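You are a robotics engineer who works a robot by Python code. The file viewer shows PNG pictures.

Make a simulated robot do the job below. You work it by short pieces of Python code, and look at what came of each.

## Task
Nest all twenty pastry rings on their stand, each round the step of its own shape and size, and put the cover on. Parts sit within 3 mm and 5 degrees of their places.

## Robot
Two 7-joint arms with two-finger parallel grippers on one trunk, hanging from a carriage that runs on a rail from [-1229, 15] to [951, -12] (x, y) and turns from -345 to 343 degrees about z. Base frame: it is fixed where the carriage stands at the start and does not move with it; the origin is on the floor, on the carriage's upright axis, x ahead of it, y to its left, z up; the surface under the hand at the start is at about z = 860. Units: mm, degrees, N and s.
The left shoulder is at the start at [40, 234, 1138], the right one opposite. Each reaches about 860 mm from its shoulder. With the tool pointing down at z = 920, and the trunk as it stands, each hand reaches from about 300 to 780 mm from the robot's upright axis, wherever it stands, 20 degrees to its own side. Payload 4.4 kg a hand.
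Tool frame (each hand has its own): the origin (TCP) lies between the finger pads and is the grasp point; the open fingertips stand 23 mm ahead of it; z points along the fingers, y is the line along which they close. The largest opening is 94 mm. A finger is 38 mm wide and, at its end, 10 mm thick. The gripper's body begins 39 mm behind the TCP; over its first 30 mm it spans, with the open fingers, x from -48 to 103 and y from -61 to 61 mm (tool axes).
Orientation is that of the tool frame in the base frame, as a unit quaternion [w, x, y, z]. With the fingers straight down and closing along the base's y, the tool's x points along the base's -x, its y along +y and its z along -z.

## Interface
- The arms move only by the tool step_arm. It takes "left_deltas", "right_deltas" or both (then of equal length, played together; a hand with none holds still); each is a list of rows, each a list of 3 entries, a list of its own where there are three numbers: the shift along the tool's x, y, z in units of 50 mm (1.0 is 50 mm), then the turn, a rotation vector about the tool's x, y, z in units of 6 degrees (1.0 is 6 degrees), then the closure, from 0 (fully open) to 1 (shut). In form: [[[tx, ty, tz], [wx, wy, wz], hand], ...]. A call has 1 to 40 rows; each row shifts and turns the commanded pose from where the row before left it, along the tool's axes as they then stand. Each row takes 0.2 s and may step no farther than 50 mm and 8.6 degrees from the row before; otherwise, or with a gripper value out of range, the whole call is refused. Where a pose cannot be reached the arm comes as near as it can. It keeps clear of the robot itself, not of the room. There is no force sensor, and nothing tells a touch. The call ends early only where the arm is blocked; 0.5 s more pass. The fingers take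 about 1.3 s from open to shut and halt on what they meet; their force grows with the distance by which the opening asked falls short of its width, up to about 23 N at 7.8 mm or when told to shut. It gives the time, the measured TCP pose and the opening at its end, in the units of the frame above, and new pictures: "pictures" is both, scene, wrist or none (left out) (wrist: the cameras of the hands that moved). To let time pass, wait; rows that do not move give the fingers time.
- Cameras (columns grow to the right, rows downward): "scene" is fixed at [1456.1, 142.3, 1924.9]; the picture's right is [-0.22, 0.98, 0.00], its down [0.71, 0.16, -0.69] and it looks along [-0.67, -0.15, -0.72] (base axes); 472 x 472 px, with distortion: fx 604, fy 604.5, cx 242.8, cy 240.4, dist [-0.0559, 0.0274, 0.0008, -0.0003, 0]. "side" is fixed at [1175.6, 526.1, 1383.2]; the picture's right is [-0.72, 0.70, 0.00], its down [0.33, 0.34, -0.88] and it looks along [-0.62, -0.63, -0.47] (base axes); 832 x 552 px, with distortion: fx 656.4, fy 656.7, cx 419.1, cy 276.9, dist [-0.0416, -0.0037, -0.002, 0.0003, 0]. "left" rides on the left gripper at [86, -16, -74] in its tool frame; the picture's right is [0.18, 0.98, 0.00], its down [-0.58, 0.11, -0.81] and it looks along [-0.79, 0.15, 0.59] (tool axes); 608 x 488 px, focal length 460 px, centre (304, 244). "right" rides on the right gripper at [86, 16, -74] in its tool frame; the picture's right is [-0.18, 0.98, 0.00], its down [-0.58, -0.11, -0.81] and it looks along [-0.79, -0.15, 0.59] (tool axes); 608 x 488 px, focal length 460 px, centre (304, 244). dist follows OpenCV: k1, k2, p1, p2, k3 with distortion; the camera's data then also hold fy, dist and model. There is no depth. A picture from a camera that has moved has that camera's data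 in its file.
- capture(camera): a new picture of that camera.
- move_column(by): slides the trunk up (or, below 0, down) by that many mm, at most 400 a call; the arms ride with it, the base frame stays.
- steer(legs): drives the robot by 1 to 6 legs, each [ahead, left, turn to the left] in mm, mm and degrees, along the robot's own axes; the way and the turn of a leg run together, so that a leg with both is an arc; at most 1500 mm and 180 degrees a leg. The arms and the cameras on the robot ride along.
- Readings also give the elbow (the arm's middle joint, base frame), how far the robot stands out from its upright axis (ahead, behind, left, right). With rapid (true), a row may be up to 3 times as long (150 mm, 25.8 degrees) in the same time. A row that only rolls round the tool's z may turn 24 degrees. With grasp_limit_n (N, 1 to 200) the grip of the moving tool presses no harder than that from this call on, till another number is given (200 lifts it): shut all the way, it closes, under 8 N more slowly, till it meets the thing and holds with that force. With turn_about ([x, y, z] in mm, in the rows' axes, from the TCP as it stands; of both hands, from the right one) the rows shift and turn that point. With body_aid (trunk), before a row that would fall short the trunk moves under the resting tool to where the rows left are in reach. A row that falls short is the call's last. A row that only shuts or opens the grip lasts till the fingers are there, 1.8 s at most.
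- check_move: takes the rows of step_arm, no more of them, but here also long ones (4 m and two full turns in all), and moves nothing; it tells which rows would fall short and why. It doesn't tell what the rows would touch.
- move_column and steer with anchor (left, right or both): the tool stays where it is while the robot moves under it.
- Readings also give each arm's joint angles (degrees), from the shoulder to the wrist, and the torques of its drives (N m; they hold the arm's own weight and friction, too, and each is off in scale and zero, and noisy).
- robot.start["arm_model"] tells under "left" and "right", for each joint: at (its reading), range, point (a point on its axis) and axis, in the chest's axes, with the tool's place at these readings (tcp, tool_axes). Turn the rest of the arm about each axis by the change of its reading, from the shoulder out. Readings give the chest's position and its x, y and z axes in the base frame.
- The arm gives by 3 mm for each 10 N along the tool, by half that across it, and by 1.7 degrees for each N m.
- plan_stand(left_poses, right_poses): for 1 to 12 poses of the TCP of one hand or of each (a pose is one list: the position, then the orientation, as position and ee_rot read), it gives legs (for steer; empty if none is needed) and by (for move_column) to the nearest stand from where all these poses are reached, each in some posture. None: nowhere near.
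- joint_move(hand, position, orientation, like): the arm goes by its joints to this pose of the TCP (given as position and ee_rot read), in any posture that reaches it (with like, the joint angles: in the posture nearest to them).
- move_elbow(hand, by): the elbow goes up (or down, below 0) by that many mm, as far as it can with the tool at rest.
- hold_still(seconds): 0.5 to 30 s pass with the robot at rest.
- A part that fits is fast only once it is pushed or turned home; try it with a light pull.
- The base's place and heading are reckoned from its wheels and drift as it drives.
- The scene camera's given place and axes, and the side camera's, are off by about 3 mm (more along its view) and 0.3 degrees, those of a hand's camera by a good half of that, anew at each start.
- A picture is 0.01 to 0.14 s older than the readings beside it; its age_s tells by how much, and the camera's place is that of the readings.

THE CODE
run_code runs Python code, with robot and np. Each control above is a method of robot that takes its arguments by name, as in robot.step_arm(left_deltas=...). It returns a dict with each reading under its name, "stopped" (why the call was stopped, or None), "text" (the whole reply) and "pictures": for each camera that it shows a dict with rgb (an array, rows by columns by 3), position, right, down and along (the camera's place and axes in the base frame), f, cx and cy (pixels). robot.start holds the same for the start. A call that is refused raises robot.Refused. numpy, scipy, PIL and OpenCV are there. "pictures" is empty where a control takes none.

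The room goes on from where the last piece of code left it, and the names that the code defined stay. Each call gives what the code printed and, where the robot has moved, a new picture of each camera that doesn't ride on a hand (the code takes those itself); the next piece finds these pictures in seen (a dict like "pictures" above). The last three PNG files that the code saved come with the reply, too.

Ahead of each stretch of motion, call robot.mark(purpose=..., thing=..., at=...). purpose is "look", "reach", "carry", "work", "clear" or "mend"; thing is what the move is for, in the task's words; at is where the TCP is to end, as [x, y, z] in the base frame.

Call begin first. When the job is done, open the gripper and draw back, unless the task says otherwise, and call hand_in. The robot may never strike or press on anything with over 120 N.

Request:
begin()

```text
The code runs in /workdir/runs/start0.
time: 0.0
left_position: [552.5, 188.3, 1138.4]
left_ee_rot: [0.0, 0.0, 1.0, 0.001]
left_gripper_width: 94.3
left_joint angles: [91.8, 33.7, -65.9, 90.1, 91.7, -115.2, 57.0]
left_joint torques: [22.29, -0.15, 7.57, -1.05, -0.11, -0.32, -0.18]
left_elbow: [366.9, 422.6, 1158.0]
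right_position: [535.4, -256.1, 1149.1]
right_ee_rot: [-0.001, -0.002, 1.0, 0.0]
right_gripper_width: 94.0
right_joint angles: [94.0, 43.0, -67.3, 93.7, 95.0, -115.2, 52.2]
right_joint torques: [14.68, 1.55, 7.86, -0.11, 0.13, -0.05, 0.04]
right_elbow: [330.9, -471.5, 1172.3]
trunk travel left (down, up): [-275.0, 495.0]
robot x, y, heading: [-3.8, -0.7, 0.2]
stands out: [607.0, 94.0, 500.0, 550.0]
chest position: [-0.1, 0.6, 1137.4]
chest axes: [[1.0, 0.0, 0.0], [0.0, 1.0, 0.0], [0.0, 0.0, 1.0]]
at 0 s; pictures: scene, side
```

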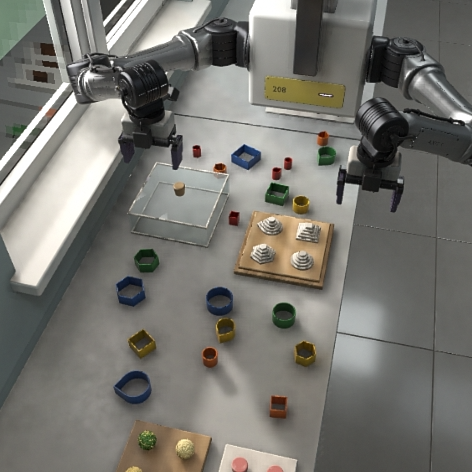

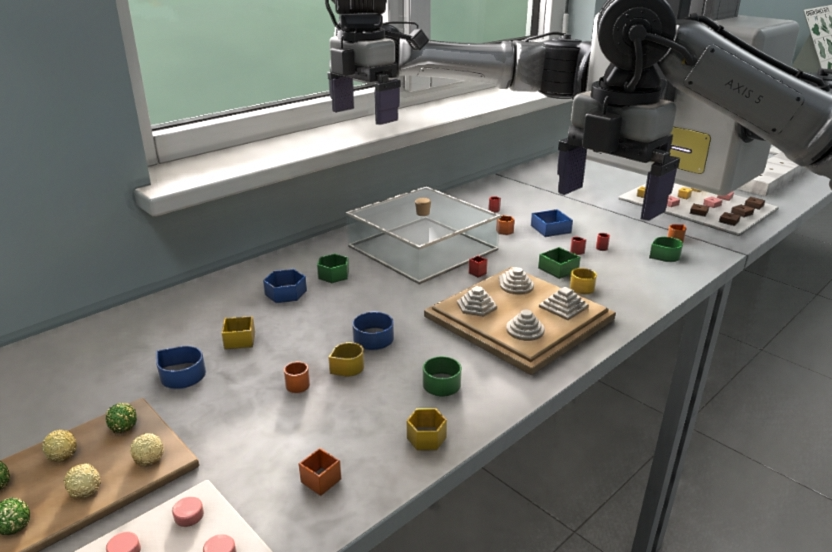

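```python
import json
from PIL import Image
print({k:(v if k not in('pictures',) else list(v.keys())) for k,v in robot.start.items()})
P0={}
for c in ['scene','side','left','right']:
    r=robot.capture(camera=c)
    p=r['pictures'][c]; P0[c]=p
    print(c,{k:v for k,v in p.items() if k!='rgb'})
    Image.fromarray(p['rgb']).save(f'{c}0.png')
Image.fromarray(P0['scene']['rgb']).resize((1416,1416),Image.LANCZOS).save('scene0b.png')
Image.fromarray(P0['left']['rgb']).resize((1216,976),Image.LANCZOS).save('left0b.png')
Image.fromarray(P0['right']['rgb']).resize((1216,976),Image.LANCZOS).save('right0b.png')
```

```text
{'stopped': None, 'text': 'time: 0.0\nleft_position: [552.5, 188.3, 1138.4]\nleft_ee_rot: [0.0, 0.0, 1.0, 0.001]\nleft_gripper_width: 94.3\nleft_joint angles: [91.8, 33.7, -65.9, 90.1, 91.7, -115.2, 57.0]\nleft_joint torques: [22.29, -0.15, 7.57, -1.05, -0.11, -0.32, -0.18]\nleft_elbow: [366.9, 422.6, 1158.0]\nright_position: [535.4, -256.1, 1149.1]\nright_ee_rot: [-0.001, -0.002, 1.0, 0.0]\nright_gripper_width: 94.0\nright_joint angles: [94.0, 43.0, -67.3, 93.7, 95.0, -115.2, 52.2]\nright_joint torques: [14.68, 1.55, 7.86, -0.11, 0.13, -0.05, 0.04]\nright_elbow: [330.9, -471.5, 1172.3]\ntrunk travel left (down, up): [-275.0, 495.0]\nrobot x, y, heading: [-3.8, -0.7, 0.2]\nstands out: [607.0, 94.0, 500.0, 550.0]\nchest position: [-0.1, 0.6, 1137.4]\nchest axes: [[1.0, 0.0, 0.0], [0.0, 1.0, 0.0], [0.0, 0.0, 1.0]]', 'time': 0.0, 'left_position': [552.5, 188.3, 1138.4], 'left_ee_rot': [0.0, 0.0, 1.0, 0.001], 'left_gripper_width': 94.3, 'left_joint angles': [91.8, 33.7, -65.9, 90.1, 91.7, -115.2, 57.0], 'left_joint torques': [22.29, -0.15, 7.57, -1.05, -0.11, -0.32, -0.18], 'left_elbow': [366.9, 422.6, 1158.0], 'right_position': [535.4, -256.1, 1149.1], 'right_ee_rot':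 [-0.001, -0.002, 1.0, 0.0], 'right_gripper_width': 94.0, 'right_joint angles': [94.0, 43.0, -67.3, 93.7, 95.0, -115.2, 52.2], 'right_joint torques': [14.68, 1.55, 7.86, -0.11, 0.13, -0.05, 0.04], 'right_elbow': [330.9, -471.5, 1172.3], 'trunk travel left (down, up)': [-275.0, 495.0], 'robot x, y, heading': [-3.8, -0.7, 0.2], 'stands out': [607.0, 94.0, 500.0, 550.0], 'chest position': [-0.1, 0.6, 1137.4], 'chest axes': [[1.0, 0.0, 0.0], [0.0, 1.0, 0.0], [0.0, 0.0, 1.0]], 'pictures': ['scene', 'right', 'left', 'side'], 'arm_model': {'left': {'at': [91.84, 33.74, -65.87, 90.06, 91.72, -115.17, 57.05], 'range': [[-66.0, 170.0], [-23.0, 147.0], [-147.0, 147.0], [2.0, 144.0], [-164.0, 164.0], [-115.0, 115.0], [-172.0, 172.0]], 'point': [[40.0, 161.4, 0.0], [40.0, 234.4, 0.0], [133.4, 296.8, 3.0], [366.7, 418.6, 23.3], [444.0, 356.9, 68.4], [553.0, 188.8, 162.4], [553.0, 188.8, 107.4]], 'axis': [[0.0, -1.0, 0.0], [-0.0321, 0.0, 0.9995], [-0.8311, -0.5554, -0.0267], [0.2562, -0.3399, -0.9049], [-0.4926, 0.7595, -0.4248], [-0.8389, -0.5442, 0.0], [0.0002, -0.0004, 1.0]], 'slides': [False, False, False, False, False, False, False], 'tcp': [553.0, 188.8, 0.4], 'tool_axes': [[-1.0, -0.0003, 0.0002], [-0.0003, 1.0, 0.0004], [-0.0002, 0.0004, -1.0]]}, 'right': {'at': [94.01, 43.04, -67.3, 93.68, 94.95, -115.16, 52.21], 'range': [[-66.0, 170.0], [-23.0, 147.0], [-147.0, 147.0], [2.0, 144.0], [-164.0, 164.0], [-115.0, 115.0], [-172.0, 172.0]], 'point': [[40.0, -161.4, 0.0], [40.0, -234.3, 0.0], [121.9, -311.0, 5.8], [331.8, -468.9, 32.6], [413.4, -414.2, 79.3], [535.8, -255.6, 173.3], [535.8, -255.6, 118.3]], 'axis': [[0.0, -1.0, 0.0], [0.0699, 0.0, -0.9976], [0.7291, -0.6825, 0.0511], [-0.3273, -0.2821, 0.9018], [0.5531, 0.7166, 0.4249], [0.7915, -0.6111, 0.0004], [0.0, -0.0005, -1.0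]], 'slides': [False, False, False, False, False, False, False], 'tcp': [535.8, -255.6, 11.3], 'tool_axes': [[-1.0, -0.002, 0.0], [-0.002, 1.0, -0.0005], [0.0, -0.0005, -1.0]]}}}
scene {'position': array([1456.1,  142.3, 1924.9]), 'right': array([-0.2192,  0.9757,  0.    ]), 'down': array([ 0.7063,  0.1587, -0.6899]), 'along': array([-0.6731, -0.1513, -0.7239]), 'f': 604.0, 'cx': 242.8, 'cy': 240.4, 'fy': 604.5, 'dist': array([-0.0559,  0.0274,  0.0008, -0.0003,  0.    ]), 'model': 'radial', 'age_s': 0.098}
side {'position': array([1175.6,  526.1, 1383.2]), 'right': array([-0.7165,  0.6976,  0.    ]), 'down': array([ 0.3292,  0.3381, -0.8817]), 'along': array([-0.6151, -0.6317, -0.4719]), 'f': 656.4, 'cx': 419.1, 'cy': 276.9, 'fy': 656.7, 'dist': array([-0.0416, -0.0037, -0.002 ,  0.0003,  0.    ]), 'model': 'radial', 'age_s': 0.081}
left {'position': array([ 468.2,  172. , 1212. ]), 'right': array([-1.826e-01,  9.832e-01, -7.000e-04]), 'down': array([0.5819, 0.1085, 0.8059]), 'along': array([ 0.7924,  0.1468, -0.592 ]), 'f': 460.0, 'cx': 304.0, 'cy': 244.0, 'age_s': 0.027}
right {'position': array([ 447.2, -240.2, 1224.8]), 'right': array([ 1.823e-01,  9.833e-01, -5.000e-04]), 'down': array([ 0.5821, -0.1075,  0.806 ]), 'along': array([ 0.7924, -0.1473, -0.592 ]), 'f': 460.0, 'cx': 304.0, 'cy': 244.0, 'age_s': 0.033}
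at 0 s; pictures: scene0b.png, left0b.png, right0b.png
```

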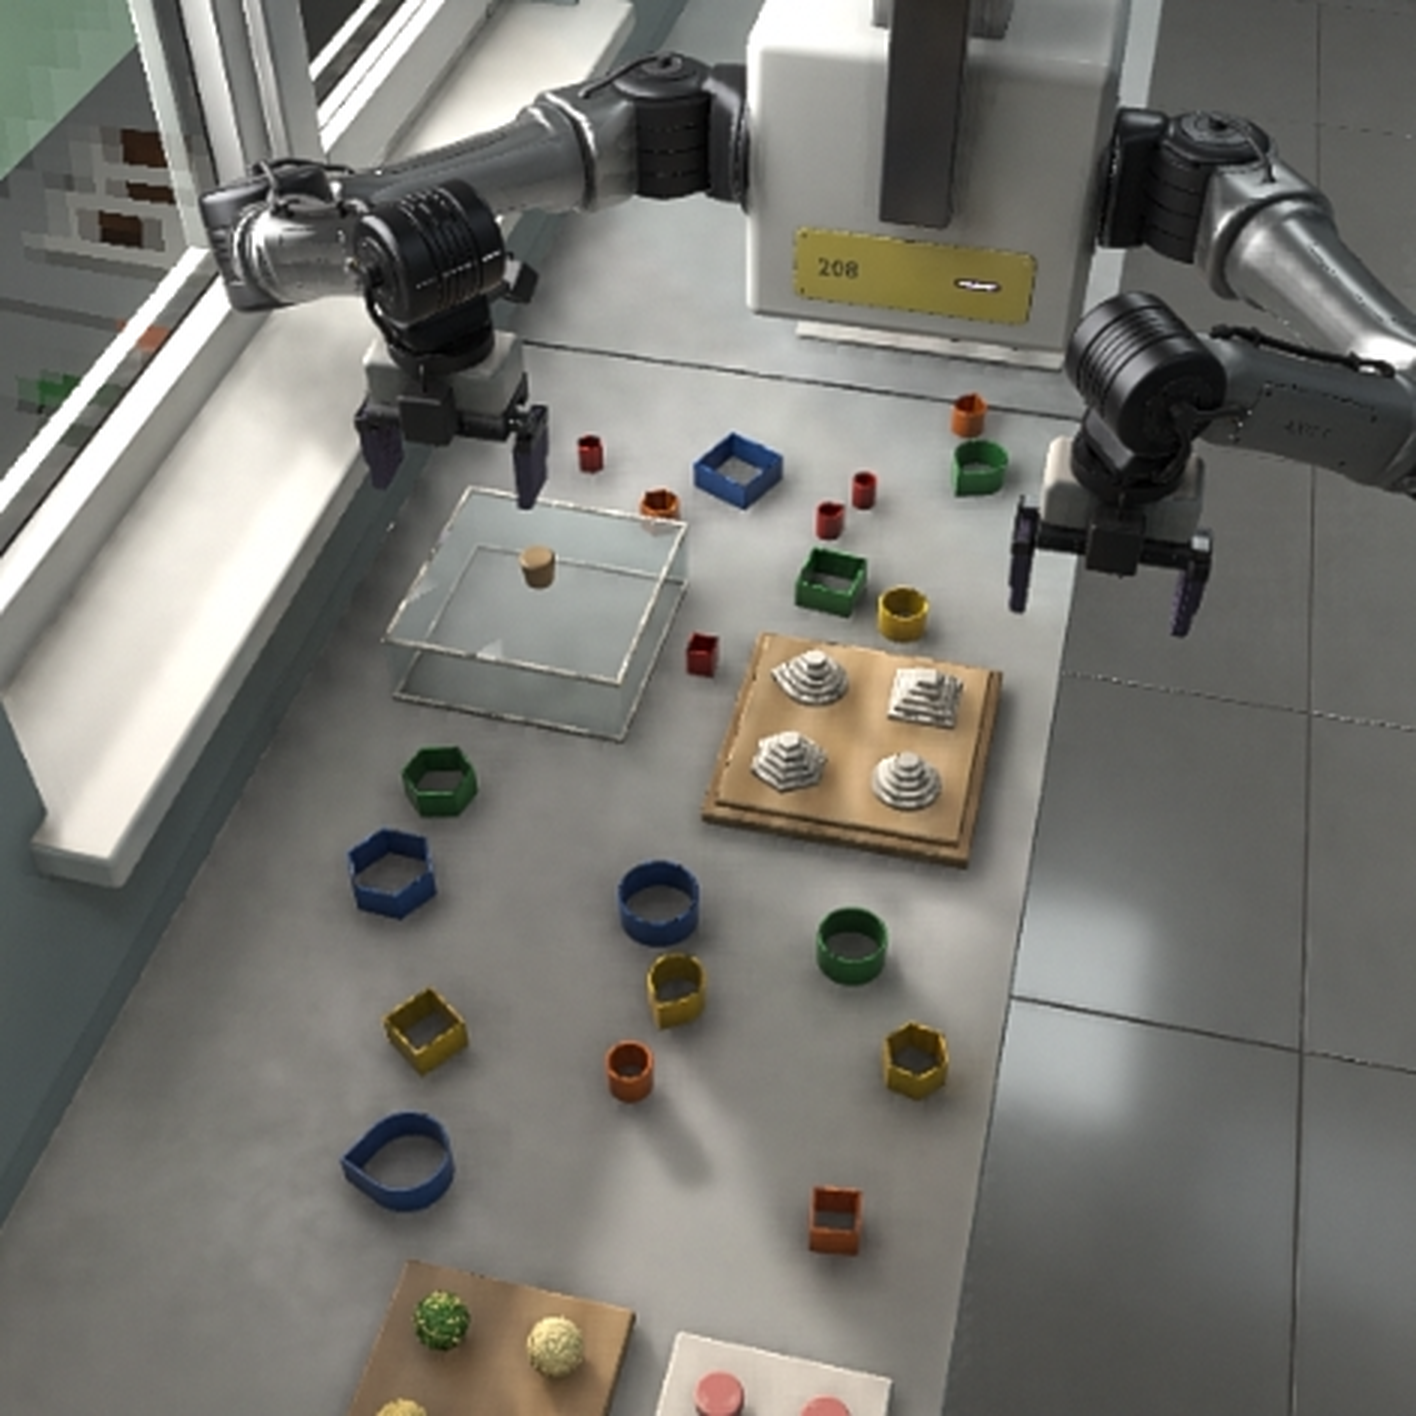

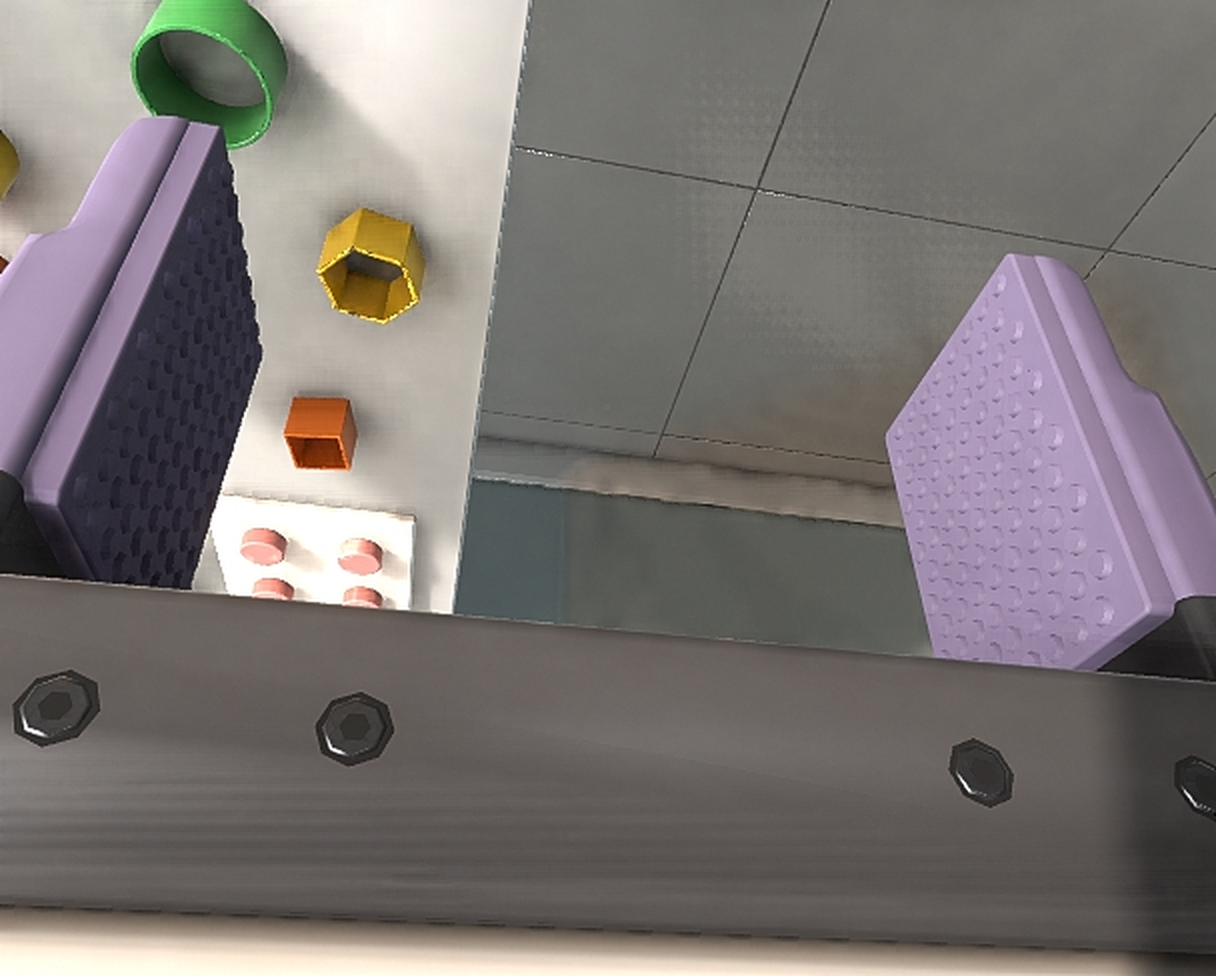

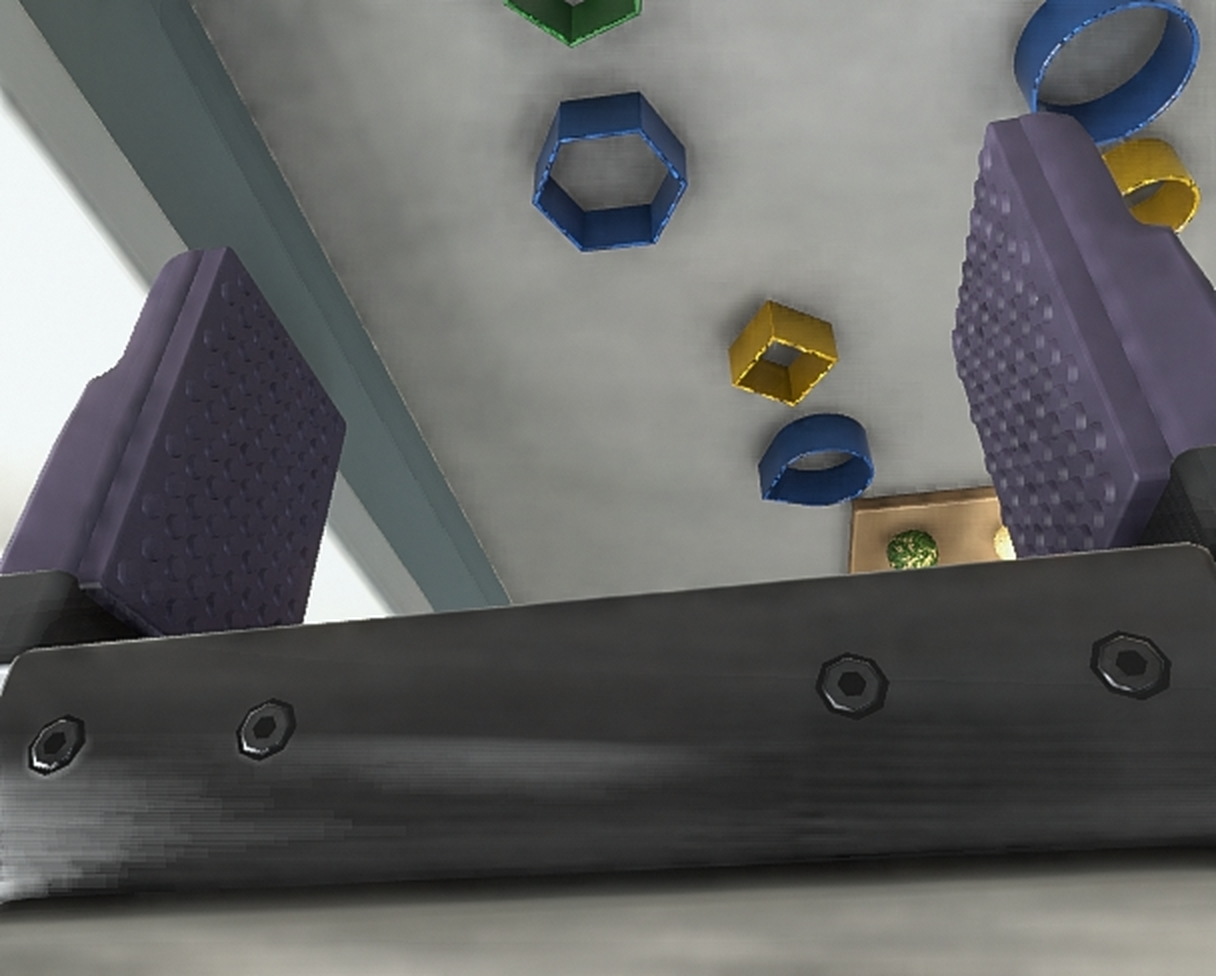

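```python
import cv2
def camR(p):
    R=np.array([p['right'],p['down'],p['along']],float)
    U,S,Vt=np.linalg.svd(R); return U@Vt
def camK(p): return np.array([[p['f'],0,p['cx']],[0,p.get('fy',p['f']),p['cy']],[0,0,1.]])
def camD(p): return np.array(p.get('dist',np.zeros(5)),float)
def proj(p,X):
    X=np.asarray(X,float); sh=X.shape[:-1]
    Y=(X.reshape(-1,3)-p['position'])@camR(p).T
    x=Y[:,0]/Y[:,2]; y=Y[:,1]/Y[:,2]
    k1,k2,p1,p2,k3=camD(p); r2=x*x+y*y; g=1+k1*r2+k2*r2**2+k3*r2**3
    xd=x*g+2*p1*x*y+p2*(r2+2*x*x); yd=y*g+p1*(r2+2*y*y)+2*p2*x*y
    return np.stack([p['f']*xd+p['cx'],p.get('fy',p['f'])*yd+p['cy']],-1).reshape(*sh,2)
def ray(p,uv):
    uv=np.asarray(uv,float).reshape(-1,1,2)
    n=cv2.undistortPoints(uv,camK(p),camD(p)).reshape(-1,2)
    d=np.c_[n,np.ones(len(n))]@camR(p)
    return d
def onz(p,uv,z):
    d=ray(p,uv); t=(z-p['position'][2])/d[:,2]
    return (p['position']+d*t[:,None]).squeeze()
def tri(obs):
    A=np.zeros((3,3));b=np.zeros(3)
    for p,uv in obs:
        d=ray(p,uv)[0]; d/=np.linalg.norm(d); M=np.eye(3)-np.outer(d,d); A+=M;b+=M@p['position']
    X=np.linalg.solve(A,b)
    return X,[np.round(proj(p,X)-uv,1) for p,uv in obs]
def crop(p,box,s,name=None,grid=0):
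    x0,y0,x1,y1=box
    im=cv2.resize(p['rgb'][y0:y1,x0:x1],None,fx=s,fy=s,interpolation=cv2.INTER_CUBIC)
    if name: Image.fromarray(im).save(name)
    return im
def ortho(p,z,xr,yr,res):
    # rows: x increasing downward ; cols: y increasing right
    xs=np.arange(xr[0],xr[1],res); ys=np.arange(yr[0],yr[1],res)
    X,Y=np.meshgrid(xs,ys,indexing='ij')
    uv=proj(p,np.stack([X,Y,np.full_like(X,z)],-1)).astype(np.float32)
    return cv2.remap(p['rgb'],uv[...,0],uv[...,1],cv2.INTER_CUBIC)
crop(P0['side'],(410,170,710,380),5,'a.png')
crop(P0['side'],(130,230,490,510),4,'b.png')
crop(P0['scene'],(170,120,350,300),8,'c.png');
```

```text
at 0 s; pictures: a.png, b.png, c.png
```

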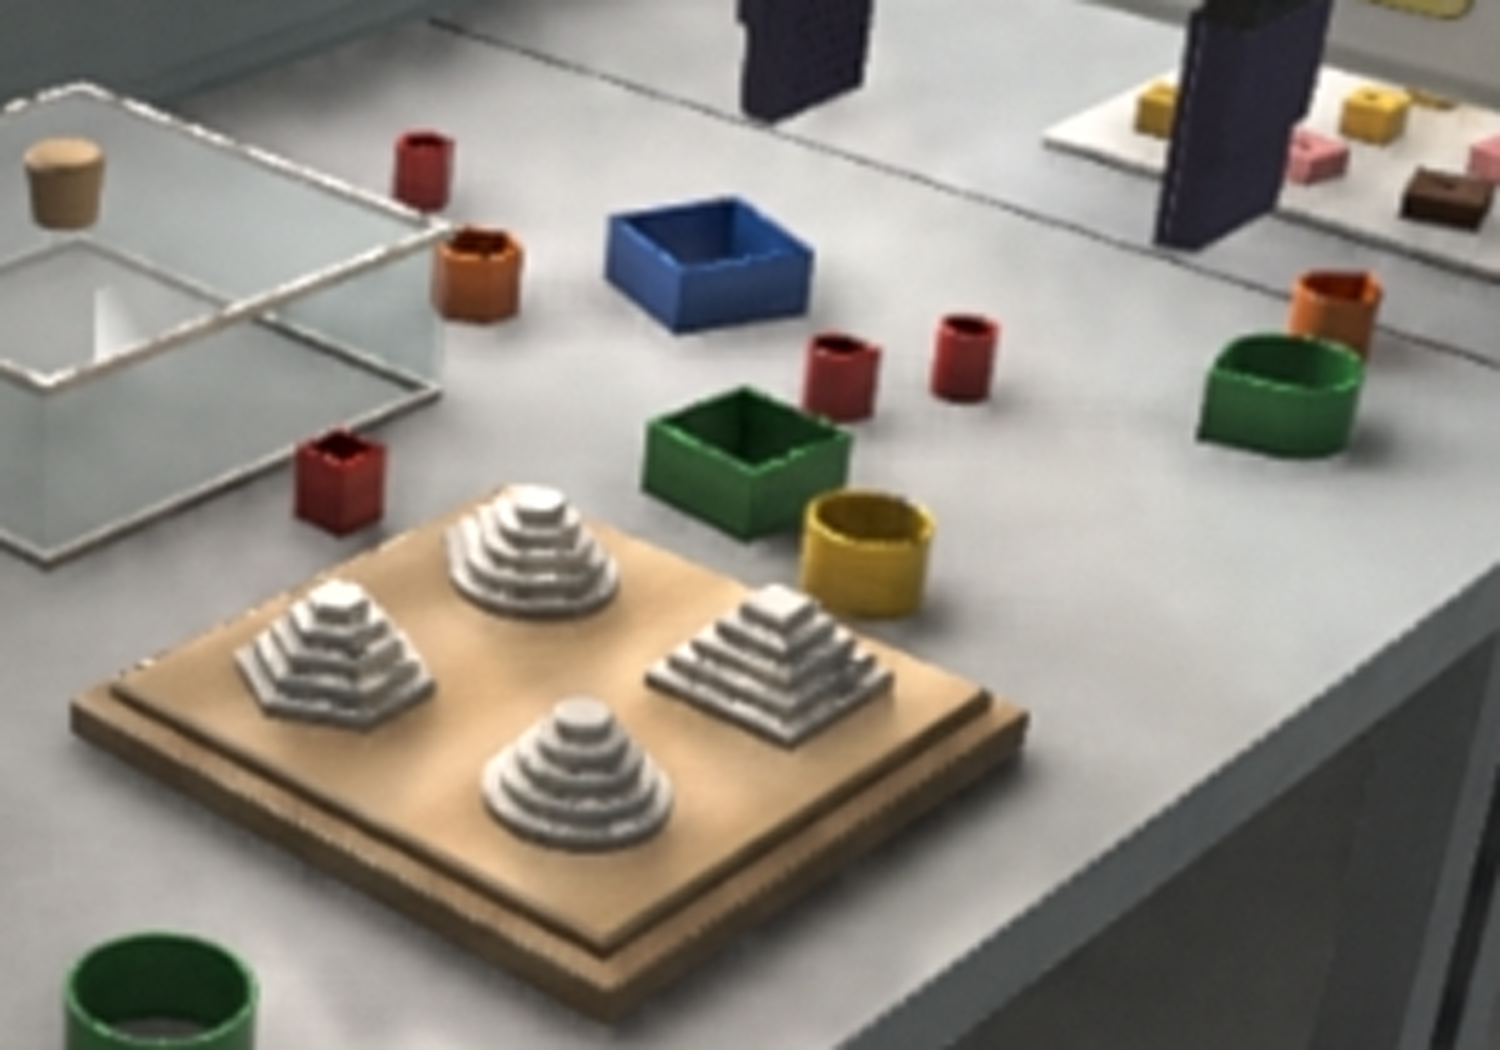

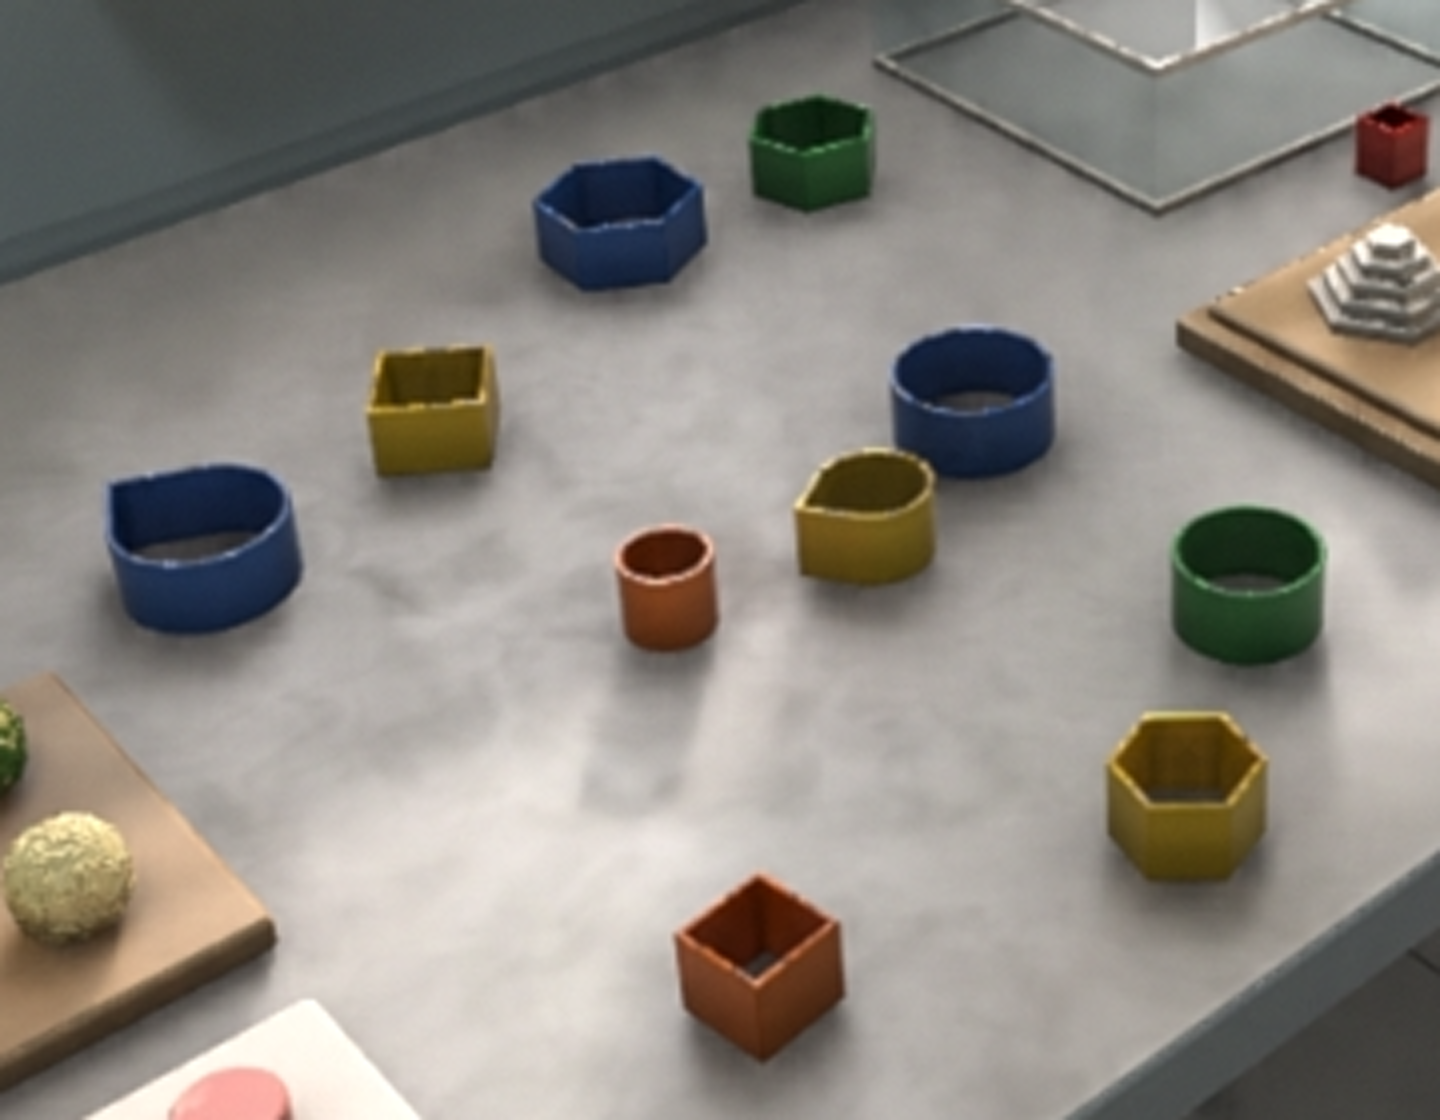

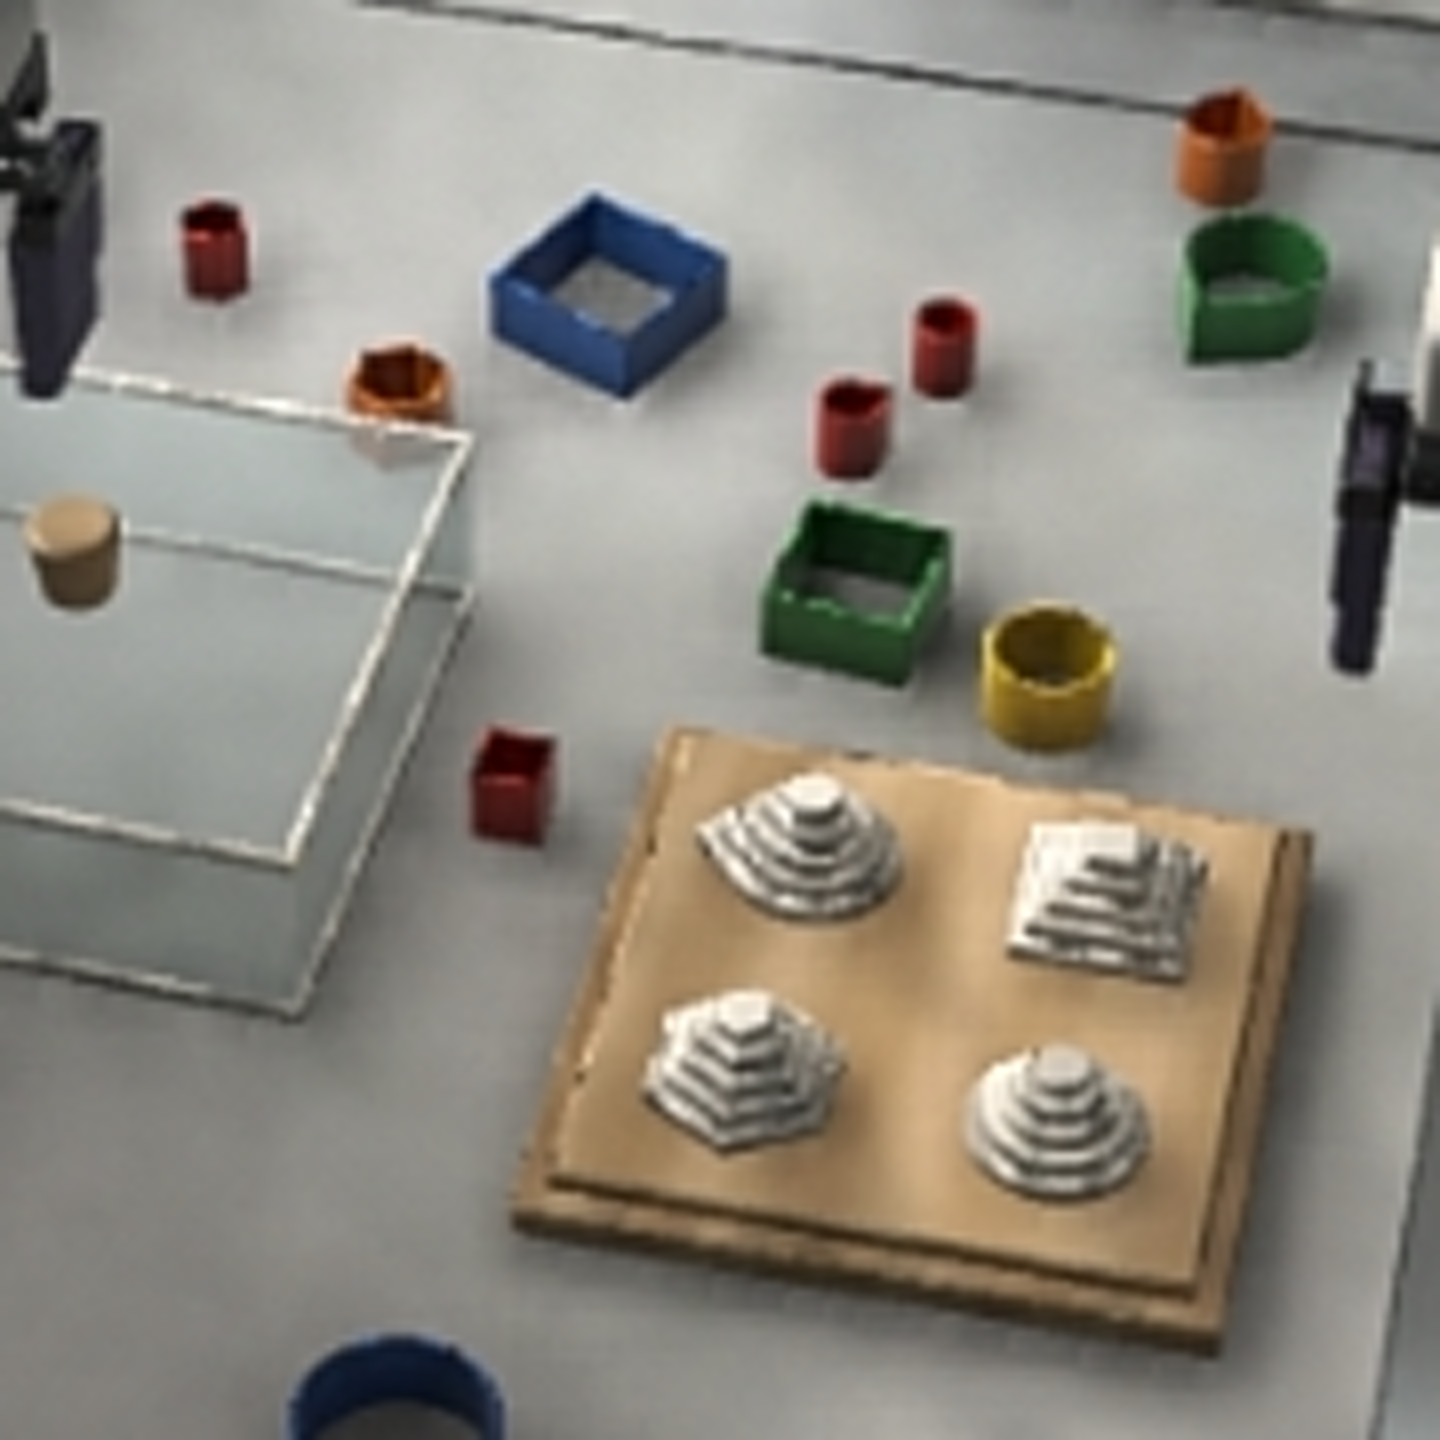

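```python
sc,sd=P0['scene'],P0['side']
A=lambda u,v:((u+.5)/5-.5+410,(v+.5)/5-.5+170)
B=lambda u,v:((u+.5)/4-.5+130,(v+.5)/4-.5+230)
C=lambda u,v:((u+.5)/8-.5+170,(v+.5)/8-.5+120)
S3=lambda u,v:((u+.5)/3-.5,(v+.5)/3-.5)
pts={'round top':(C(1063,1065),A(583,712)),'hex top':(C(745,1012),A(338,595)),'drop top':(C(818,795),A(540,498)),'sq top':(C(1115,838),A(778,600)),
'plate c1':(C(1196,1282),A(606,938)),'plate c2':(C(553,1178),A(112,688)),'plate c3':(C(1280,828),A(988,690)),
'base c1 bottom':(C(1220,1356),A(608,1022)),'base c2 bottom':(C(513,1232),A(72,735)),'base c2 top':(C(513,1208),A(72,703)),'base c3 top':(C(1313,834),A(1028,712)),
'knob top':(C(72,520),A(64,152)),'cover top c1':(C(290,862),A(47,386)),'cover top c3':(C(470,437),A(450,228)),'cover bot c1':(C(298,1018),A(48,567)),'cover bot c3':(C(474,595),A(440,392)),
'bluesq bot':(C(625,398),A(678,333)),'bluesq top':(C(625,343),A(682,268)),'greensq bot':(C(905,688),A(750,540))}
for k,(a,b) in pts.items():
    X,e=tri([(sc,a),(sd,b)]); print(k,X.round(1),e)
rr={'Bsq':(C(610,268),A(710,232)),'Gsq':(C(858,563),A(748,427)),'Rsq':(C(514,755),A(340,446)),'Rhex':(C(213,217),A(424,141)),'Ohex':(C(400,380),A(478,243)),
'Rdrop':(C(853,400),A(842,345)),'Rrnd':(C(945,317),A(967,326)),'Yrnd':(C(1050,648),A(869,516)),'Gdrop':(C(1257,258),A(1290,362)),'Odrop':(C(1224,120),A(1337,288)),
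'Ghex':(S3(439,770),B(812,124)),'Bhex':(S3(391,863),B(619,193)),'Ysq':(S3(425,1021),B(430,377)),'Bdrop':(S3(406,1151),B(205,514)),'Ornd':(S3(630,1060),B(664,552)),'Ydrop':(S3(677,977),B(875,481)),'Brnd':(S3(659,893),B(973,368)),'Grnd':(S3(852,935),B(1249,548)),'Yhex':(S3(916,1050),B(1187,760)),'Osq':(S3(836,1208),B(759,928))}
R0={}
for k,(a,b) in rr.items():
    X,e=tri([(sc,a),(sd,b)]); R0[k]=X; print(k,X.round(1),e)
```

```text
round top [522.7  70.8 910.5] [array([-0.3,  0.6]), array([ 0.8, -0.7])]
hex top [521.4 -21.4 910.1] [array([-0.2,  0.4]), array([ 0.5, -0.5])]
drop top [430.2 -17.6 910.9] [array([-0.3,  0.4]), array([ 0.6, -0.5])]
sq top [429.2  71.7 910.4] [array([-0.5,  0.7]), array([ 1.1, -0.9])]
plate c1 [569.7 117.9 881.2] [array([-0.4,  0.7]), array([ 1.1, -0.9])]
plate c2 [569.1 -67.4 878.7] [array([-0.3,  0.6]), array([ 0.8, -0.7])]
plate c3 [382.  118.5 879.4] [array([-0.4,  0.6]), array([ 1. , -0.8])]
base c1 bottom [580.2 127.9 864.1] [array([-0.3,  0.6]), array([ 0.8, -0.7])]
base c2 bottom [576.  -77.7 860.5] [array([-0.2,  0.5]), array([ 0.6, -0.6])]
base c2 top [576.5 -77.3 872. ] [array([-0.2,  0.5]), array([ 0.6, -0.5])]
base c3 top [375.3 128.8 873. ] [array([-0.3,  0.5]), array([ 0.8, -0.6])]
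knob top [ 404.8 -255.4  952.5] [array([-0.3,  0.6]), array([ 0.7, -0.6])]
cover top c1 [ 506.8 -159.9  926.3] [array([-0.2,  0.4]), array([ 0.5, -0.4])]
cover top c3 [ 309.8 -154.1  925.9] [array([-0.3,  0.5]), array([ 0.7, -0.6])]
cover bot c1 [ 505.9 -160.6  858.9] [array([-0.2,  0.3]), array([ 0.4, -0.3])]
cover bot c3 [ 312.1 -152.9  861.3] [array([-0.2,  0.3]), array([ 0.4, -0.3])]
bluesq bot [ 199.6 -127.1  858. ] [array([-0.3,  0.4]), array([ 0.6, -0.5])]
bluesq top [ 203.7 -126.   886.2] [array([-0.2,  0.2]), array([ 0.3, -0.2])]
greensq bot [323.4  -7.4 859.7] [array([-0.2,  0.3]), array([ 0.5, -0.4])]
Bsq [ 165.3 -140.   885.9] [array([-0.3,  0.4]), array([ 0.5, -0.4])]
Gsq [297.6 -29.  886.2] [array([-0.3,  0.5]), array([ 0.7, -0.6])]
Rsq [ 409.8 -116.5  886.9] [array([-0.4,  0.6]), array([ 0.8, -0.7])]
Rhex [ 168.2 -281.7  885.4] [array([-0.4,  0.6]), array([ 0.8, -0.7])]
Ohex [ 239.8 -195.6  886.2] [array([-0.2,  0.3]), array([ 0.4, -0.4])]
Rdrop [215.7 -45.6 885. ] [array([-0.3,  0.4]), array([ 0.6, -0.5])]
Rrnd [166.2 -23.4 884.7] [array([-0.5,  0.7]), array([ 1. , -0.8])]
Yrnd [324.9  37.7 886.9] [array([-0.4,  0.6]), array([ 0.8, -0.7])]
Gdrop [111.7  76.5 885.9] [array([-0.6,  0.7]), array([ 1.1, -0.8])]
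Odrop [ 31.4  55.  883.3] [array([-0.5,  0.6]), array([ 1. , -0.7])]
Ghex [ 590.6 -282.6  886.4] [array([-0.2,  0.4]), array([ 0.4, -0.4])]
Bhex [ 685.2 -287.1  886.3] [array([ 0., -0.]), array([-0.,  0.])]
Ysq [ 812.8 -216.   887.5] [array([ 0., -0.]), array([-0.,  0.])]
Bdrop [ 909.5 -195.5  885.6] [array([ 0.1, -0.3]), array([-0.4,  0.4])]
Ornd [813.4 -70.7 888.5] [array([-0.1,  0.3]), array([ 0.3, -0.3])]
Ydrop [739.2 -56.4 887.2] [array([-0.1,  0.1]), array([ 0.2, -0.2])]
Brnd [670.2 -86.8 887.7] [array([-0.1,  0.1]), array([ 0.2, -0.2])]
Grnd [677.1  56.4 887.5] [array([-0.1,  0.3]), array([ 0.3, -0.3])]
Yhex [763.4 115.5 887.9] [array([-0.1,  0.4]), array([ 0.5, -0.5])]
Osq [891.1  84.1 887.4] [array([-0.1,  0.5]), array([ 0.6, -0.7])]
at 0 s; pictures: none, as the robot has not moved
```

```python
from scipy.spatial.transform import Rotation as Rot
from scipy.optimize import least_squares
from scipy.ndimage import map_coordinates, gaussian_filter, gaussian_filter1d
def outline(shape,w,n=96,tipang=45.):
    # w: width across flats / diameter. yaw 0: drop tip along +x, square/hex flat normal along +x. CCW points
    r=w/2
    if shape=='rnd':
        a=np.linspace(0,2*np.pi,n,endpoint=False); return np.c_[r*np.cos(a),r*np.sin(a)]
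    if shape in('sq','hex'):
        k=4 if shape=='sq' else 6
        a=(np.arange(k+1)+.5)*2*np.pi/k; V=np.c_[np.cos(a),np.sin(a)]*r/np.cos(np.pi/k)
        m=n//k; t=np.arange(m)/m
        return np.concatenate([V[i]+(V[i+1]-V[i])*t[:,None] for i in range(k)])
    if shape=='drop':
        b=np.radians(tipang); tip=np.array([r/np.cos(b),0]); m=n//8
        a=np.linspace(b,2*np.pi-b,n-2*m,endpoint=False); arc=np.c_[r*np.cos(a),r*np.sin(a)]
        t=(np.arange(m)/m)[:,None]; e=np.array([r*np.cos(b),-r*np.sin(b)])
        return np.concatenate([tip+(arc[0]-tip)*t,arc,e+(tip-e)*t])
def Rz(d): 
    c,s=np.cos(np.radians(d)),np.sin(np.radians(d)); return np.array([[c,-s,0],[s,c,0],[0,0,1.]])
def loop3(shape,w,x,y,z,yaw,**k):
    o=outline(shape,w,**k); return np.c_[o,np.zeros(len(o))]@Rz(yaw).T+[x,y,z]
def adjcam(p,d):
    q=dict(p); R=camR(p)@Rot.from_rotvec(np.radians(d[3:6])).as_matrix().T
    q['position']=np.array(p['position'])+d[:3]; q['right'],q['down'],q['along']=R; return q
def sdpoly(poly,pts):
    # signed distance (positive outside) to convex polygon
    a=poly; b=np.roll(poly,-1,0); e=b-a; L2=(e**2).sum(1)+1e-12
    d=pts[:,None,:]-a[None]; t=np.clip((d*e).sum(-1)/L2,0,1)
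    dist=np.linalg.norm(d-t[...,None]*e,axis=-1).min(1)
    cr=e[None,:,0]*d[...,1]-e[None,:,1]*d[...,0]
    s=np.sign((a[:,0]*b[:,1]-a[:,1]*b[:,0]).sum())
    inside=(cr*s>=-1e-9).all(1)
    return np.where(inside,-dist,dist)
def hull(P):
    i=cv2.convexHull(P.astype(np.float32),returnPoints=False).ravel(); return P[i]
def colourness(rgb,c):
    f=rgb.astype(float); r,g,b=f[...,0],f[...,1],f[...,2]
    s=r+g+b+30
    if c=='B': return (b-r)/s
    if c=='G': return (g-(r+b)/2)/s
    if c=='Y': return ((r+g)/2-b)/s
    if c=='O': return (r-b)/s
    if c=='R': return (r-(g+b)/2)/s
def resample(poly,step):
    P=np.vstack([poly,poly[:1]]); L=np.r_[0,np.cumsum(np.linalg.norm(np.diff(P,axis=0),axis=1))]
    s=np.arange(0,L[-1],step)
    f=lambda s:np.c_[np.interp(s%L[-1],L,P[:,0]),np.interp(s%L[-1],L,P[:,1])]
    Q=f(s); T=f(s+.3)-f(s-.3); T/=np.linalg.norm(T,axis=1)[:,None]+1e-9
    sg=np.sign((P[:-1,0]*P[1:,1]-P[:-1,1]*P[1:,0]).sum())
    return Q,np.c_[T[:,1],-T[:,0]]*sg
def sample(img,P):
    if img.ndim==2: return map_coordinates(img,[P[...,1],P[...,0]],order=1,mode='nearest')
    return np.stack([map_coordinates(img[...,i].astype(float),[P[...,1],P[...,0]],order=1,mode='nearest') for i in range(3)],-1)
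def edgepts(p,poly,c,rng,step=1.0,thr=.10):
    Q,N=resample(poly,step); H,W=p['rgb'].shape[:2]
    ts=np.arange(-rng-3,rng+3.01,.25); P=Q[:,None]+N[:,None]*ts[None,:,None]
    prof=sample(p['rgb'],P); cn=colourness(prof,c)
    g=np.linalg.norm(gaussian_filter1d(prof,2.5,axis=1,order=1),axis=-1)
    gc=-gaussian_filter1d(cn,3,axis=1,order=1)
    out=[]
    for i in range(len(Q)):
        j=12+np.argmax(gc[i,12:-12])
        if not(cn[i,j-8]-cn[i,j+8]>thr*.7 and cn[i,j+10]<thr and cn[i,j-8]>thr): continue
        lo,hi=j-5,j+4; k=lo+np.argmax(g[i,lo:hi+1])
        if k in(lo,hi): continue
        y0,y1,y2=g[i,k-1:k+2]; dk=.5*(y0-y2)/(y0-2*y1+y2-1e-9)
        q=Q[i]+N[i]*(ts[k]+.25*dk)
        if 2<q[0]<W-3 and 2<q[1]<H-3: out.append(q)
    return np.array(out).reshape(-1,2)
def ringhull(p,shape,w,x,y,z,yaw,h,**k):
    L=loop3(shape,w,x,y,z,yaw,**k); return hull(proj(p,np.vstack([L,L+[0,0,h]])))
W0={'B':58,'G':49,'Y':40,'O':30,'R':21}
ring={}
for k,X in R0.items():
    c,shape=k[0],k[1:]; best=None
    cams=[sc,sd]
    yaws={'rnd':[0],'sq':[0,22,45,67],'hex':[0,20,40],'drop':range(0,360,30)}[shape]
    for y0 in yaws:
        v=np.array([X[0],X[1],y0,W0[c],0,0.])
        for rng in(3,2,1.5):
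            E=[edgepts(p,ringhull(p,shape,v[3],v[0]+v[4]*i,v[1]+v[5]*i,860,v[2],26),c,rng) for i,p in enumerate(cams)]
            f=lambda v:np.concatenate([sdpoly(ringhull(p,shape,v[3],v[0]+v[4]*i,v[1]+v[5]*i,860,v[2],26),e) for i,(p,e) in enumerate(zip(cams,E))]+[v[4:6]*.1])
            s=least_squares(f,v,loss='soft_l1',f_scale=.3,diff_step=None,max_nfev=15); v=s.x
        score=(np.exp(-s.fun**2/.18)).sum()
        if best is None or score>best[0]: best=(score,v,len(s.fun),np.std(s.fun))
    ring[k]=best[1]; print(k,best[1].round(1),round(best[0]),best[2],round(best[3],2))
```

```text
Bsq [ 163.3 -139.9   64.7   58.5    6.5    1.9] 155 173 0.15
Gsq [295.9 -28.1  81.6  48.9   5.9   1. ] 106 129 0.31
Rsq [ 408.4 -116.1   -2.    21.4    4.7    1.3] 81 92 0.18
Rhex [ 169.3 -280.2   -6.7   20.9    5.2    2.2] 45 55 0.22
Ohex [ 236.8 -195.9   29.3   30.     6.9    2.3] 54 67 0.38
Rdrop [215.9 -45.4 119.2  20.7   5.7   1.3] 68 83 0.4
Rrnd [166.7 -21.7 -23.7  20.8   7.    1.3] 66 70 0.13
Yrnd [323.7  39.   13.7  39.1   5.7   0.7] 67 118 0.63
Gdrop [109.   77.8 -29.7  48.4   8.6   0.2] 101 142 0.46
Odrop [ 34.1  57.4 180.2  29.1   7.4   1.1] 64 85 0.42
Ghex [ 590.5 -283.6   18.5   48.5    2.7    1.5] 104 142 0.44
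Bhex [ 684.7 -288.4   57.5   58.3    1.6    1.7] 166 205 0.29
Ysq [ 8.129e+02 -2.173e+02 -3.570e+01  3.980e+01 -2.000e-01  1.600e+00] 114 169 0.37
Bdrop [ 9.116e+02 -1.964e+02  2.898e+02  5.800e+01 -7.000e-01  8.000e-01] 171 233 0.47
Ornd [ 8.134e+02 -7.120e+01 -5.300e+00  3.000e+01  7.000e-01  4.000e-01] 101 137 0.55
Ydrop [ 7.403e+02 -5.600e+01  3.465e+02  3.910e+01  1.400e+00  4.000e-01] 115 174 0.52
Brnd [668.5 -87.7   5.8  58.2   2.4   0.8] 127 168 0.4
Grnd [ 6.757e+02  5.670e+01  1.900e+00  4.890e+01  2.500e+00 -1.000e-01] 124 164 0.48
Yhex [ 7.626e+02  1.159e+02  4.700e+01  3.960e+01  1.700e+00 -5.000e-01] 136 194 0.42
Osq [ 8.92e+02  8.45e+01  7.20e+00  3.06e+01  6.00e-01 -5.00e-01] 161 198 0.27
at 0 s; pictures: none, as the robot has not moved
```

```python
np.set_printoptions(suppress=True,linewidth=160,precision=2)
names=list(ring); CI={'B':0,'G':1,'Y':2,'O':3,'R':4}
cams0=[P0[c] for c in('scene','side','left','right')]
sig=np.array([[3,3,3,.3,.3,.3],[3,3,3,.3,.3,.3],[1.7,1.7,1.7,.2,.2,.2],[1.7,1.7,1.7,.2,.2,.2]])
use={0:names,1:names,2:['Grnd','Yhex','Osq'],3:['Bhex','Ysq','Bdrop','Brnd','Ghex']}
def unpack(v):
    return v[:24].reshape(4,6),v[24:29],v[29],v[30],v[31],v[32:].reshape(-1,3)
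v=np.r_[np.zeros(24),58.2,48.8,39.5,30.1,20.8,860,26,45,np.array([[ring[k][0]+ring[k][4]/2,ring[k][1]+ring[k][5]/2,ring[k][2]] for k in names]).ravel()]
from scipy.sparse import lil_matrix
for rng in (5,4,2.5,1.5,1.5):
    dc,W,z0,h,ta,Q=unpack(v); E=[]
    for ci in use:
        p=adjcam(cams0[ci],dc[ci])
        for k in use[ci]:
            i=names.index(k)
            e=edgepts(p,ringhull(p,k[1:],W[CI[k[0]]],Q[i,0],Q[i,1],z0,Q[i,2],h,tipang=ta),k[0],rng if ci>1 else min(rng,3),step=1.5)
            if len(e): E.append((ci,k,i,e))
    def f(v):
        dc,W,z0,h,ta,Q=unpack(v); ps=[adjcam(cams0[ci],dc[ci]) for ci in range(4)]
        return np.concatenate([sdpoly(ringhull(ps[ci],k[1:],W[CI[k[0]]],Q[i,0],Q[i,1],z0,Q[i,2],h,tipang=ta),e) for ci,k,i,e in E]+[(dc/sig).ravel()*.5,[(z0-860)*.1]])
    n=sum(len(e[3]) for e in E); S=lil_matrix((n+25,len(v))); o=0
    for ci,k,i,e in E:
        for j in list(range(ci*6,ci*6+6))+[24+CI[k[0]],29,30,31,32+3*i,33+3*i,34+3*i]: S[o:o+len(e),j]=1
        o+=len(e)
    for j in range(24): S[n+j,j]=1
    S[n+24,29]=1
    from scipy.optimize._numdiff import approx_derivative
    s=least_squares(f,v,jac=lambda v:approx_derivative(f,v,method='2-point',abs_step=1e-3,sparsity=S).toarray(),loss='soft_l1',f_scale=.5,max_nfev=8); v=s.x
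    print(n,np.std(s.fun))
dc,W,z0,h,ta,Q=unpack(v); print(dc,W,z0,h,ta)
for k,q in zip(names,Q): print(k,q)
def draw(p,loops,s=2,box=None,col=(255,0,255),flip=False):
    H,Wd=p['rgb'].shape[:2]; box=box or(0,0,Wd,H); im=crop(p,box,s).copy()
    for L in loops:
        uv=proj(p,L) if L.shape[1]==3 else L
        uv=(uv-[box[0],box[1]]+.5)*s-.5
        if np.abs(uv).max()<2e4: cv2.polylines(im,[np.round(uv*16).astype(np.int32)],True,col,1,cv2.LINE_AA,4)
    return im[::-1,::-1].copy() if flip else im
def save(im,n): Image.fromarray(im).save(n)
def rl(ks): 
    out=[]
    for k in ks:
        q=Q[names.index(k)]
        out+=[loop3(k[1:],W[CI[k[0]]],q[0],q[1],z0+hh,q[2],tipang=ta) for hh in(0,h)]
    return out
save(draw(adjcam(cams0[1],dc[1]),rl(names),2,(100,150,750,520)),'a.png')
save(draw(adjcam(cams0[3],dc[3]),rl(use[3]),4,(240,0,608,280)),'b.png')
save(draw(adjcam(cams0[2],dc[2]),rl(use[2]),4,(0,0,300,280)),'c.png')
```

```text
2577 1.1065359041173273
2613 0.6696351108998158
2619 0.5514890816711367
2624 0.4756277482511577
2624 0.4736596549955736
[[-2.96 -0.48  1.81  0.09 -0.21 -0.07]
 [ 2.64  3.25  7.17  0.14 -0.06  0.06]
 [-0.96 -3.59 -2.46  0.7  -0.37  0.09]
 [ 1.12  1.11 -0.52  0.   -0.33 -0.17]] [58.32 49.03 39.49 30.49 21.03] 863.4062725439165 26.33332281166681 44.41739982988975
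Bsq [ 172.3  -135.47   64.58]
Gsq [303.51 -24.85  82.48]
Rsq [ 415.21 -112.55   -1.58]
Rhex [ 177.97 -275.07   -7.1 ]
Ohex [ 246.25 -191.15   26.4 ]
Rdrop [223.32 -41.73 120.32]
Rrnd [175.26 -18.04   7.5 ]
Yrnd [330.91  41.88 211.68]
Gdrop [118.66  80.29 -29.11]
Odrop [ 43.7   60.88 180.97]
Ghex [ 595.51 -279.16   12.14]
Bhex [ 689.34 -284.07   57.14]
Ysq [ 815.22 -213.96  -35.98]
Bdrop [ 914.23 -193.36  290.44]
Ornd [816.78 -68.57  53.72]
Ydrop [744.11 -53.38 346.3 ]
Brnd [673.36 -84.88  20.06]
Grnd [680.32  59.41  12.39]
Yhex [766.03 117.49  46.57]
Osq [895.05  86.32   7.8 ]
at 0 s; pictures: a.png, b.png, c.png
```

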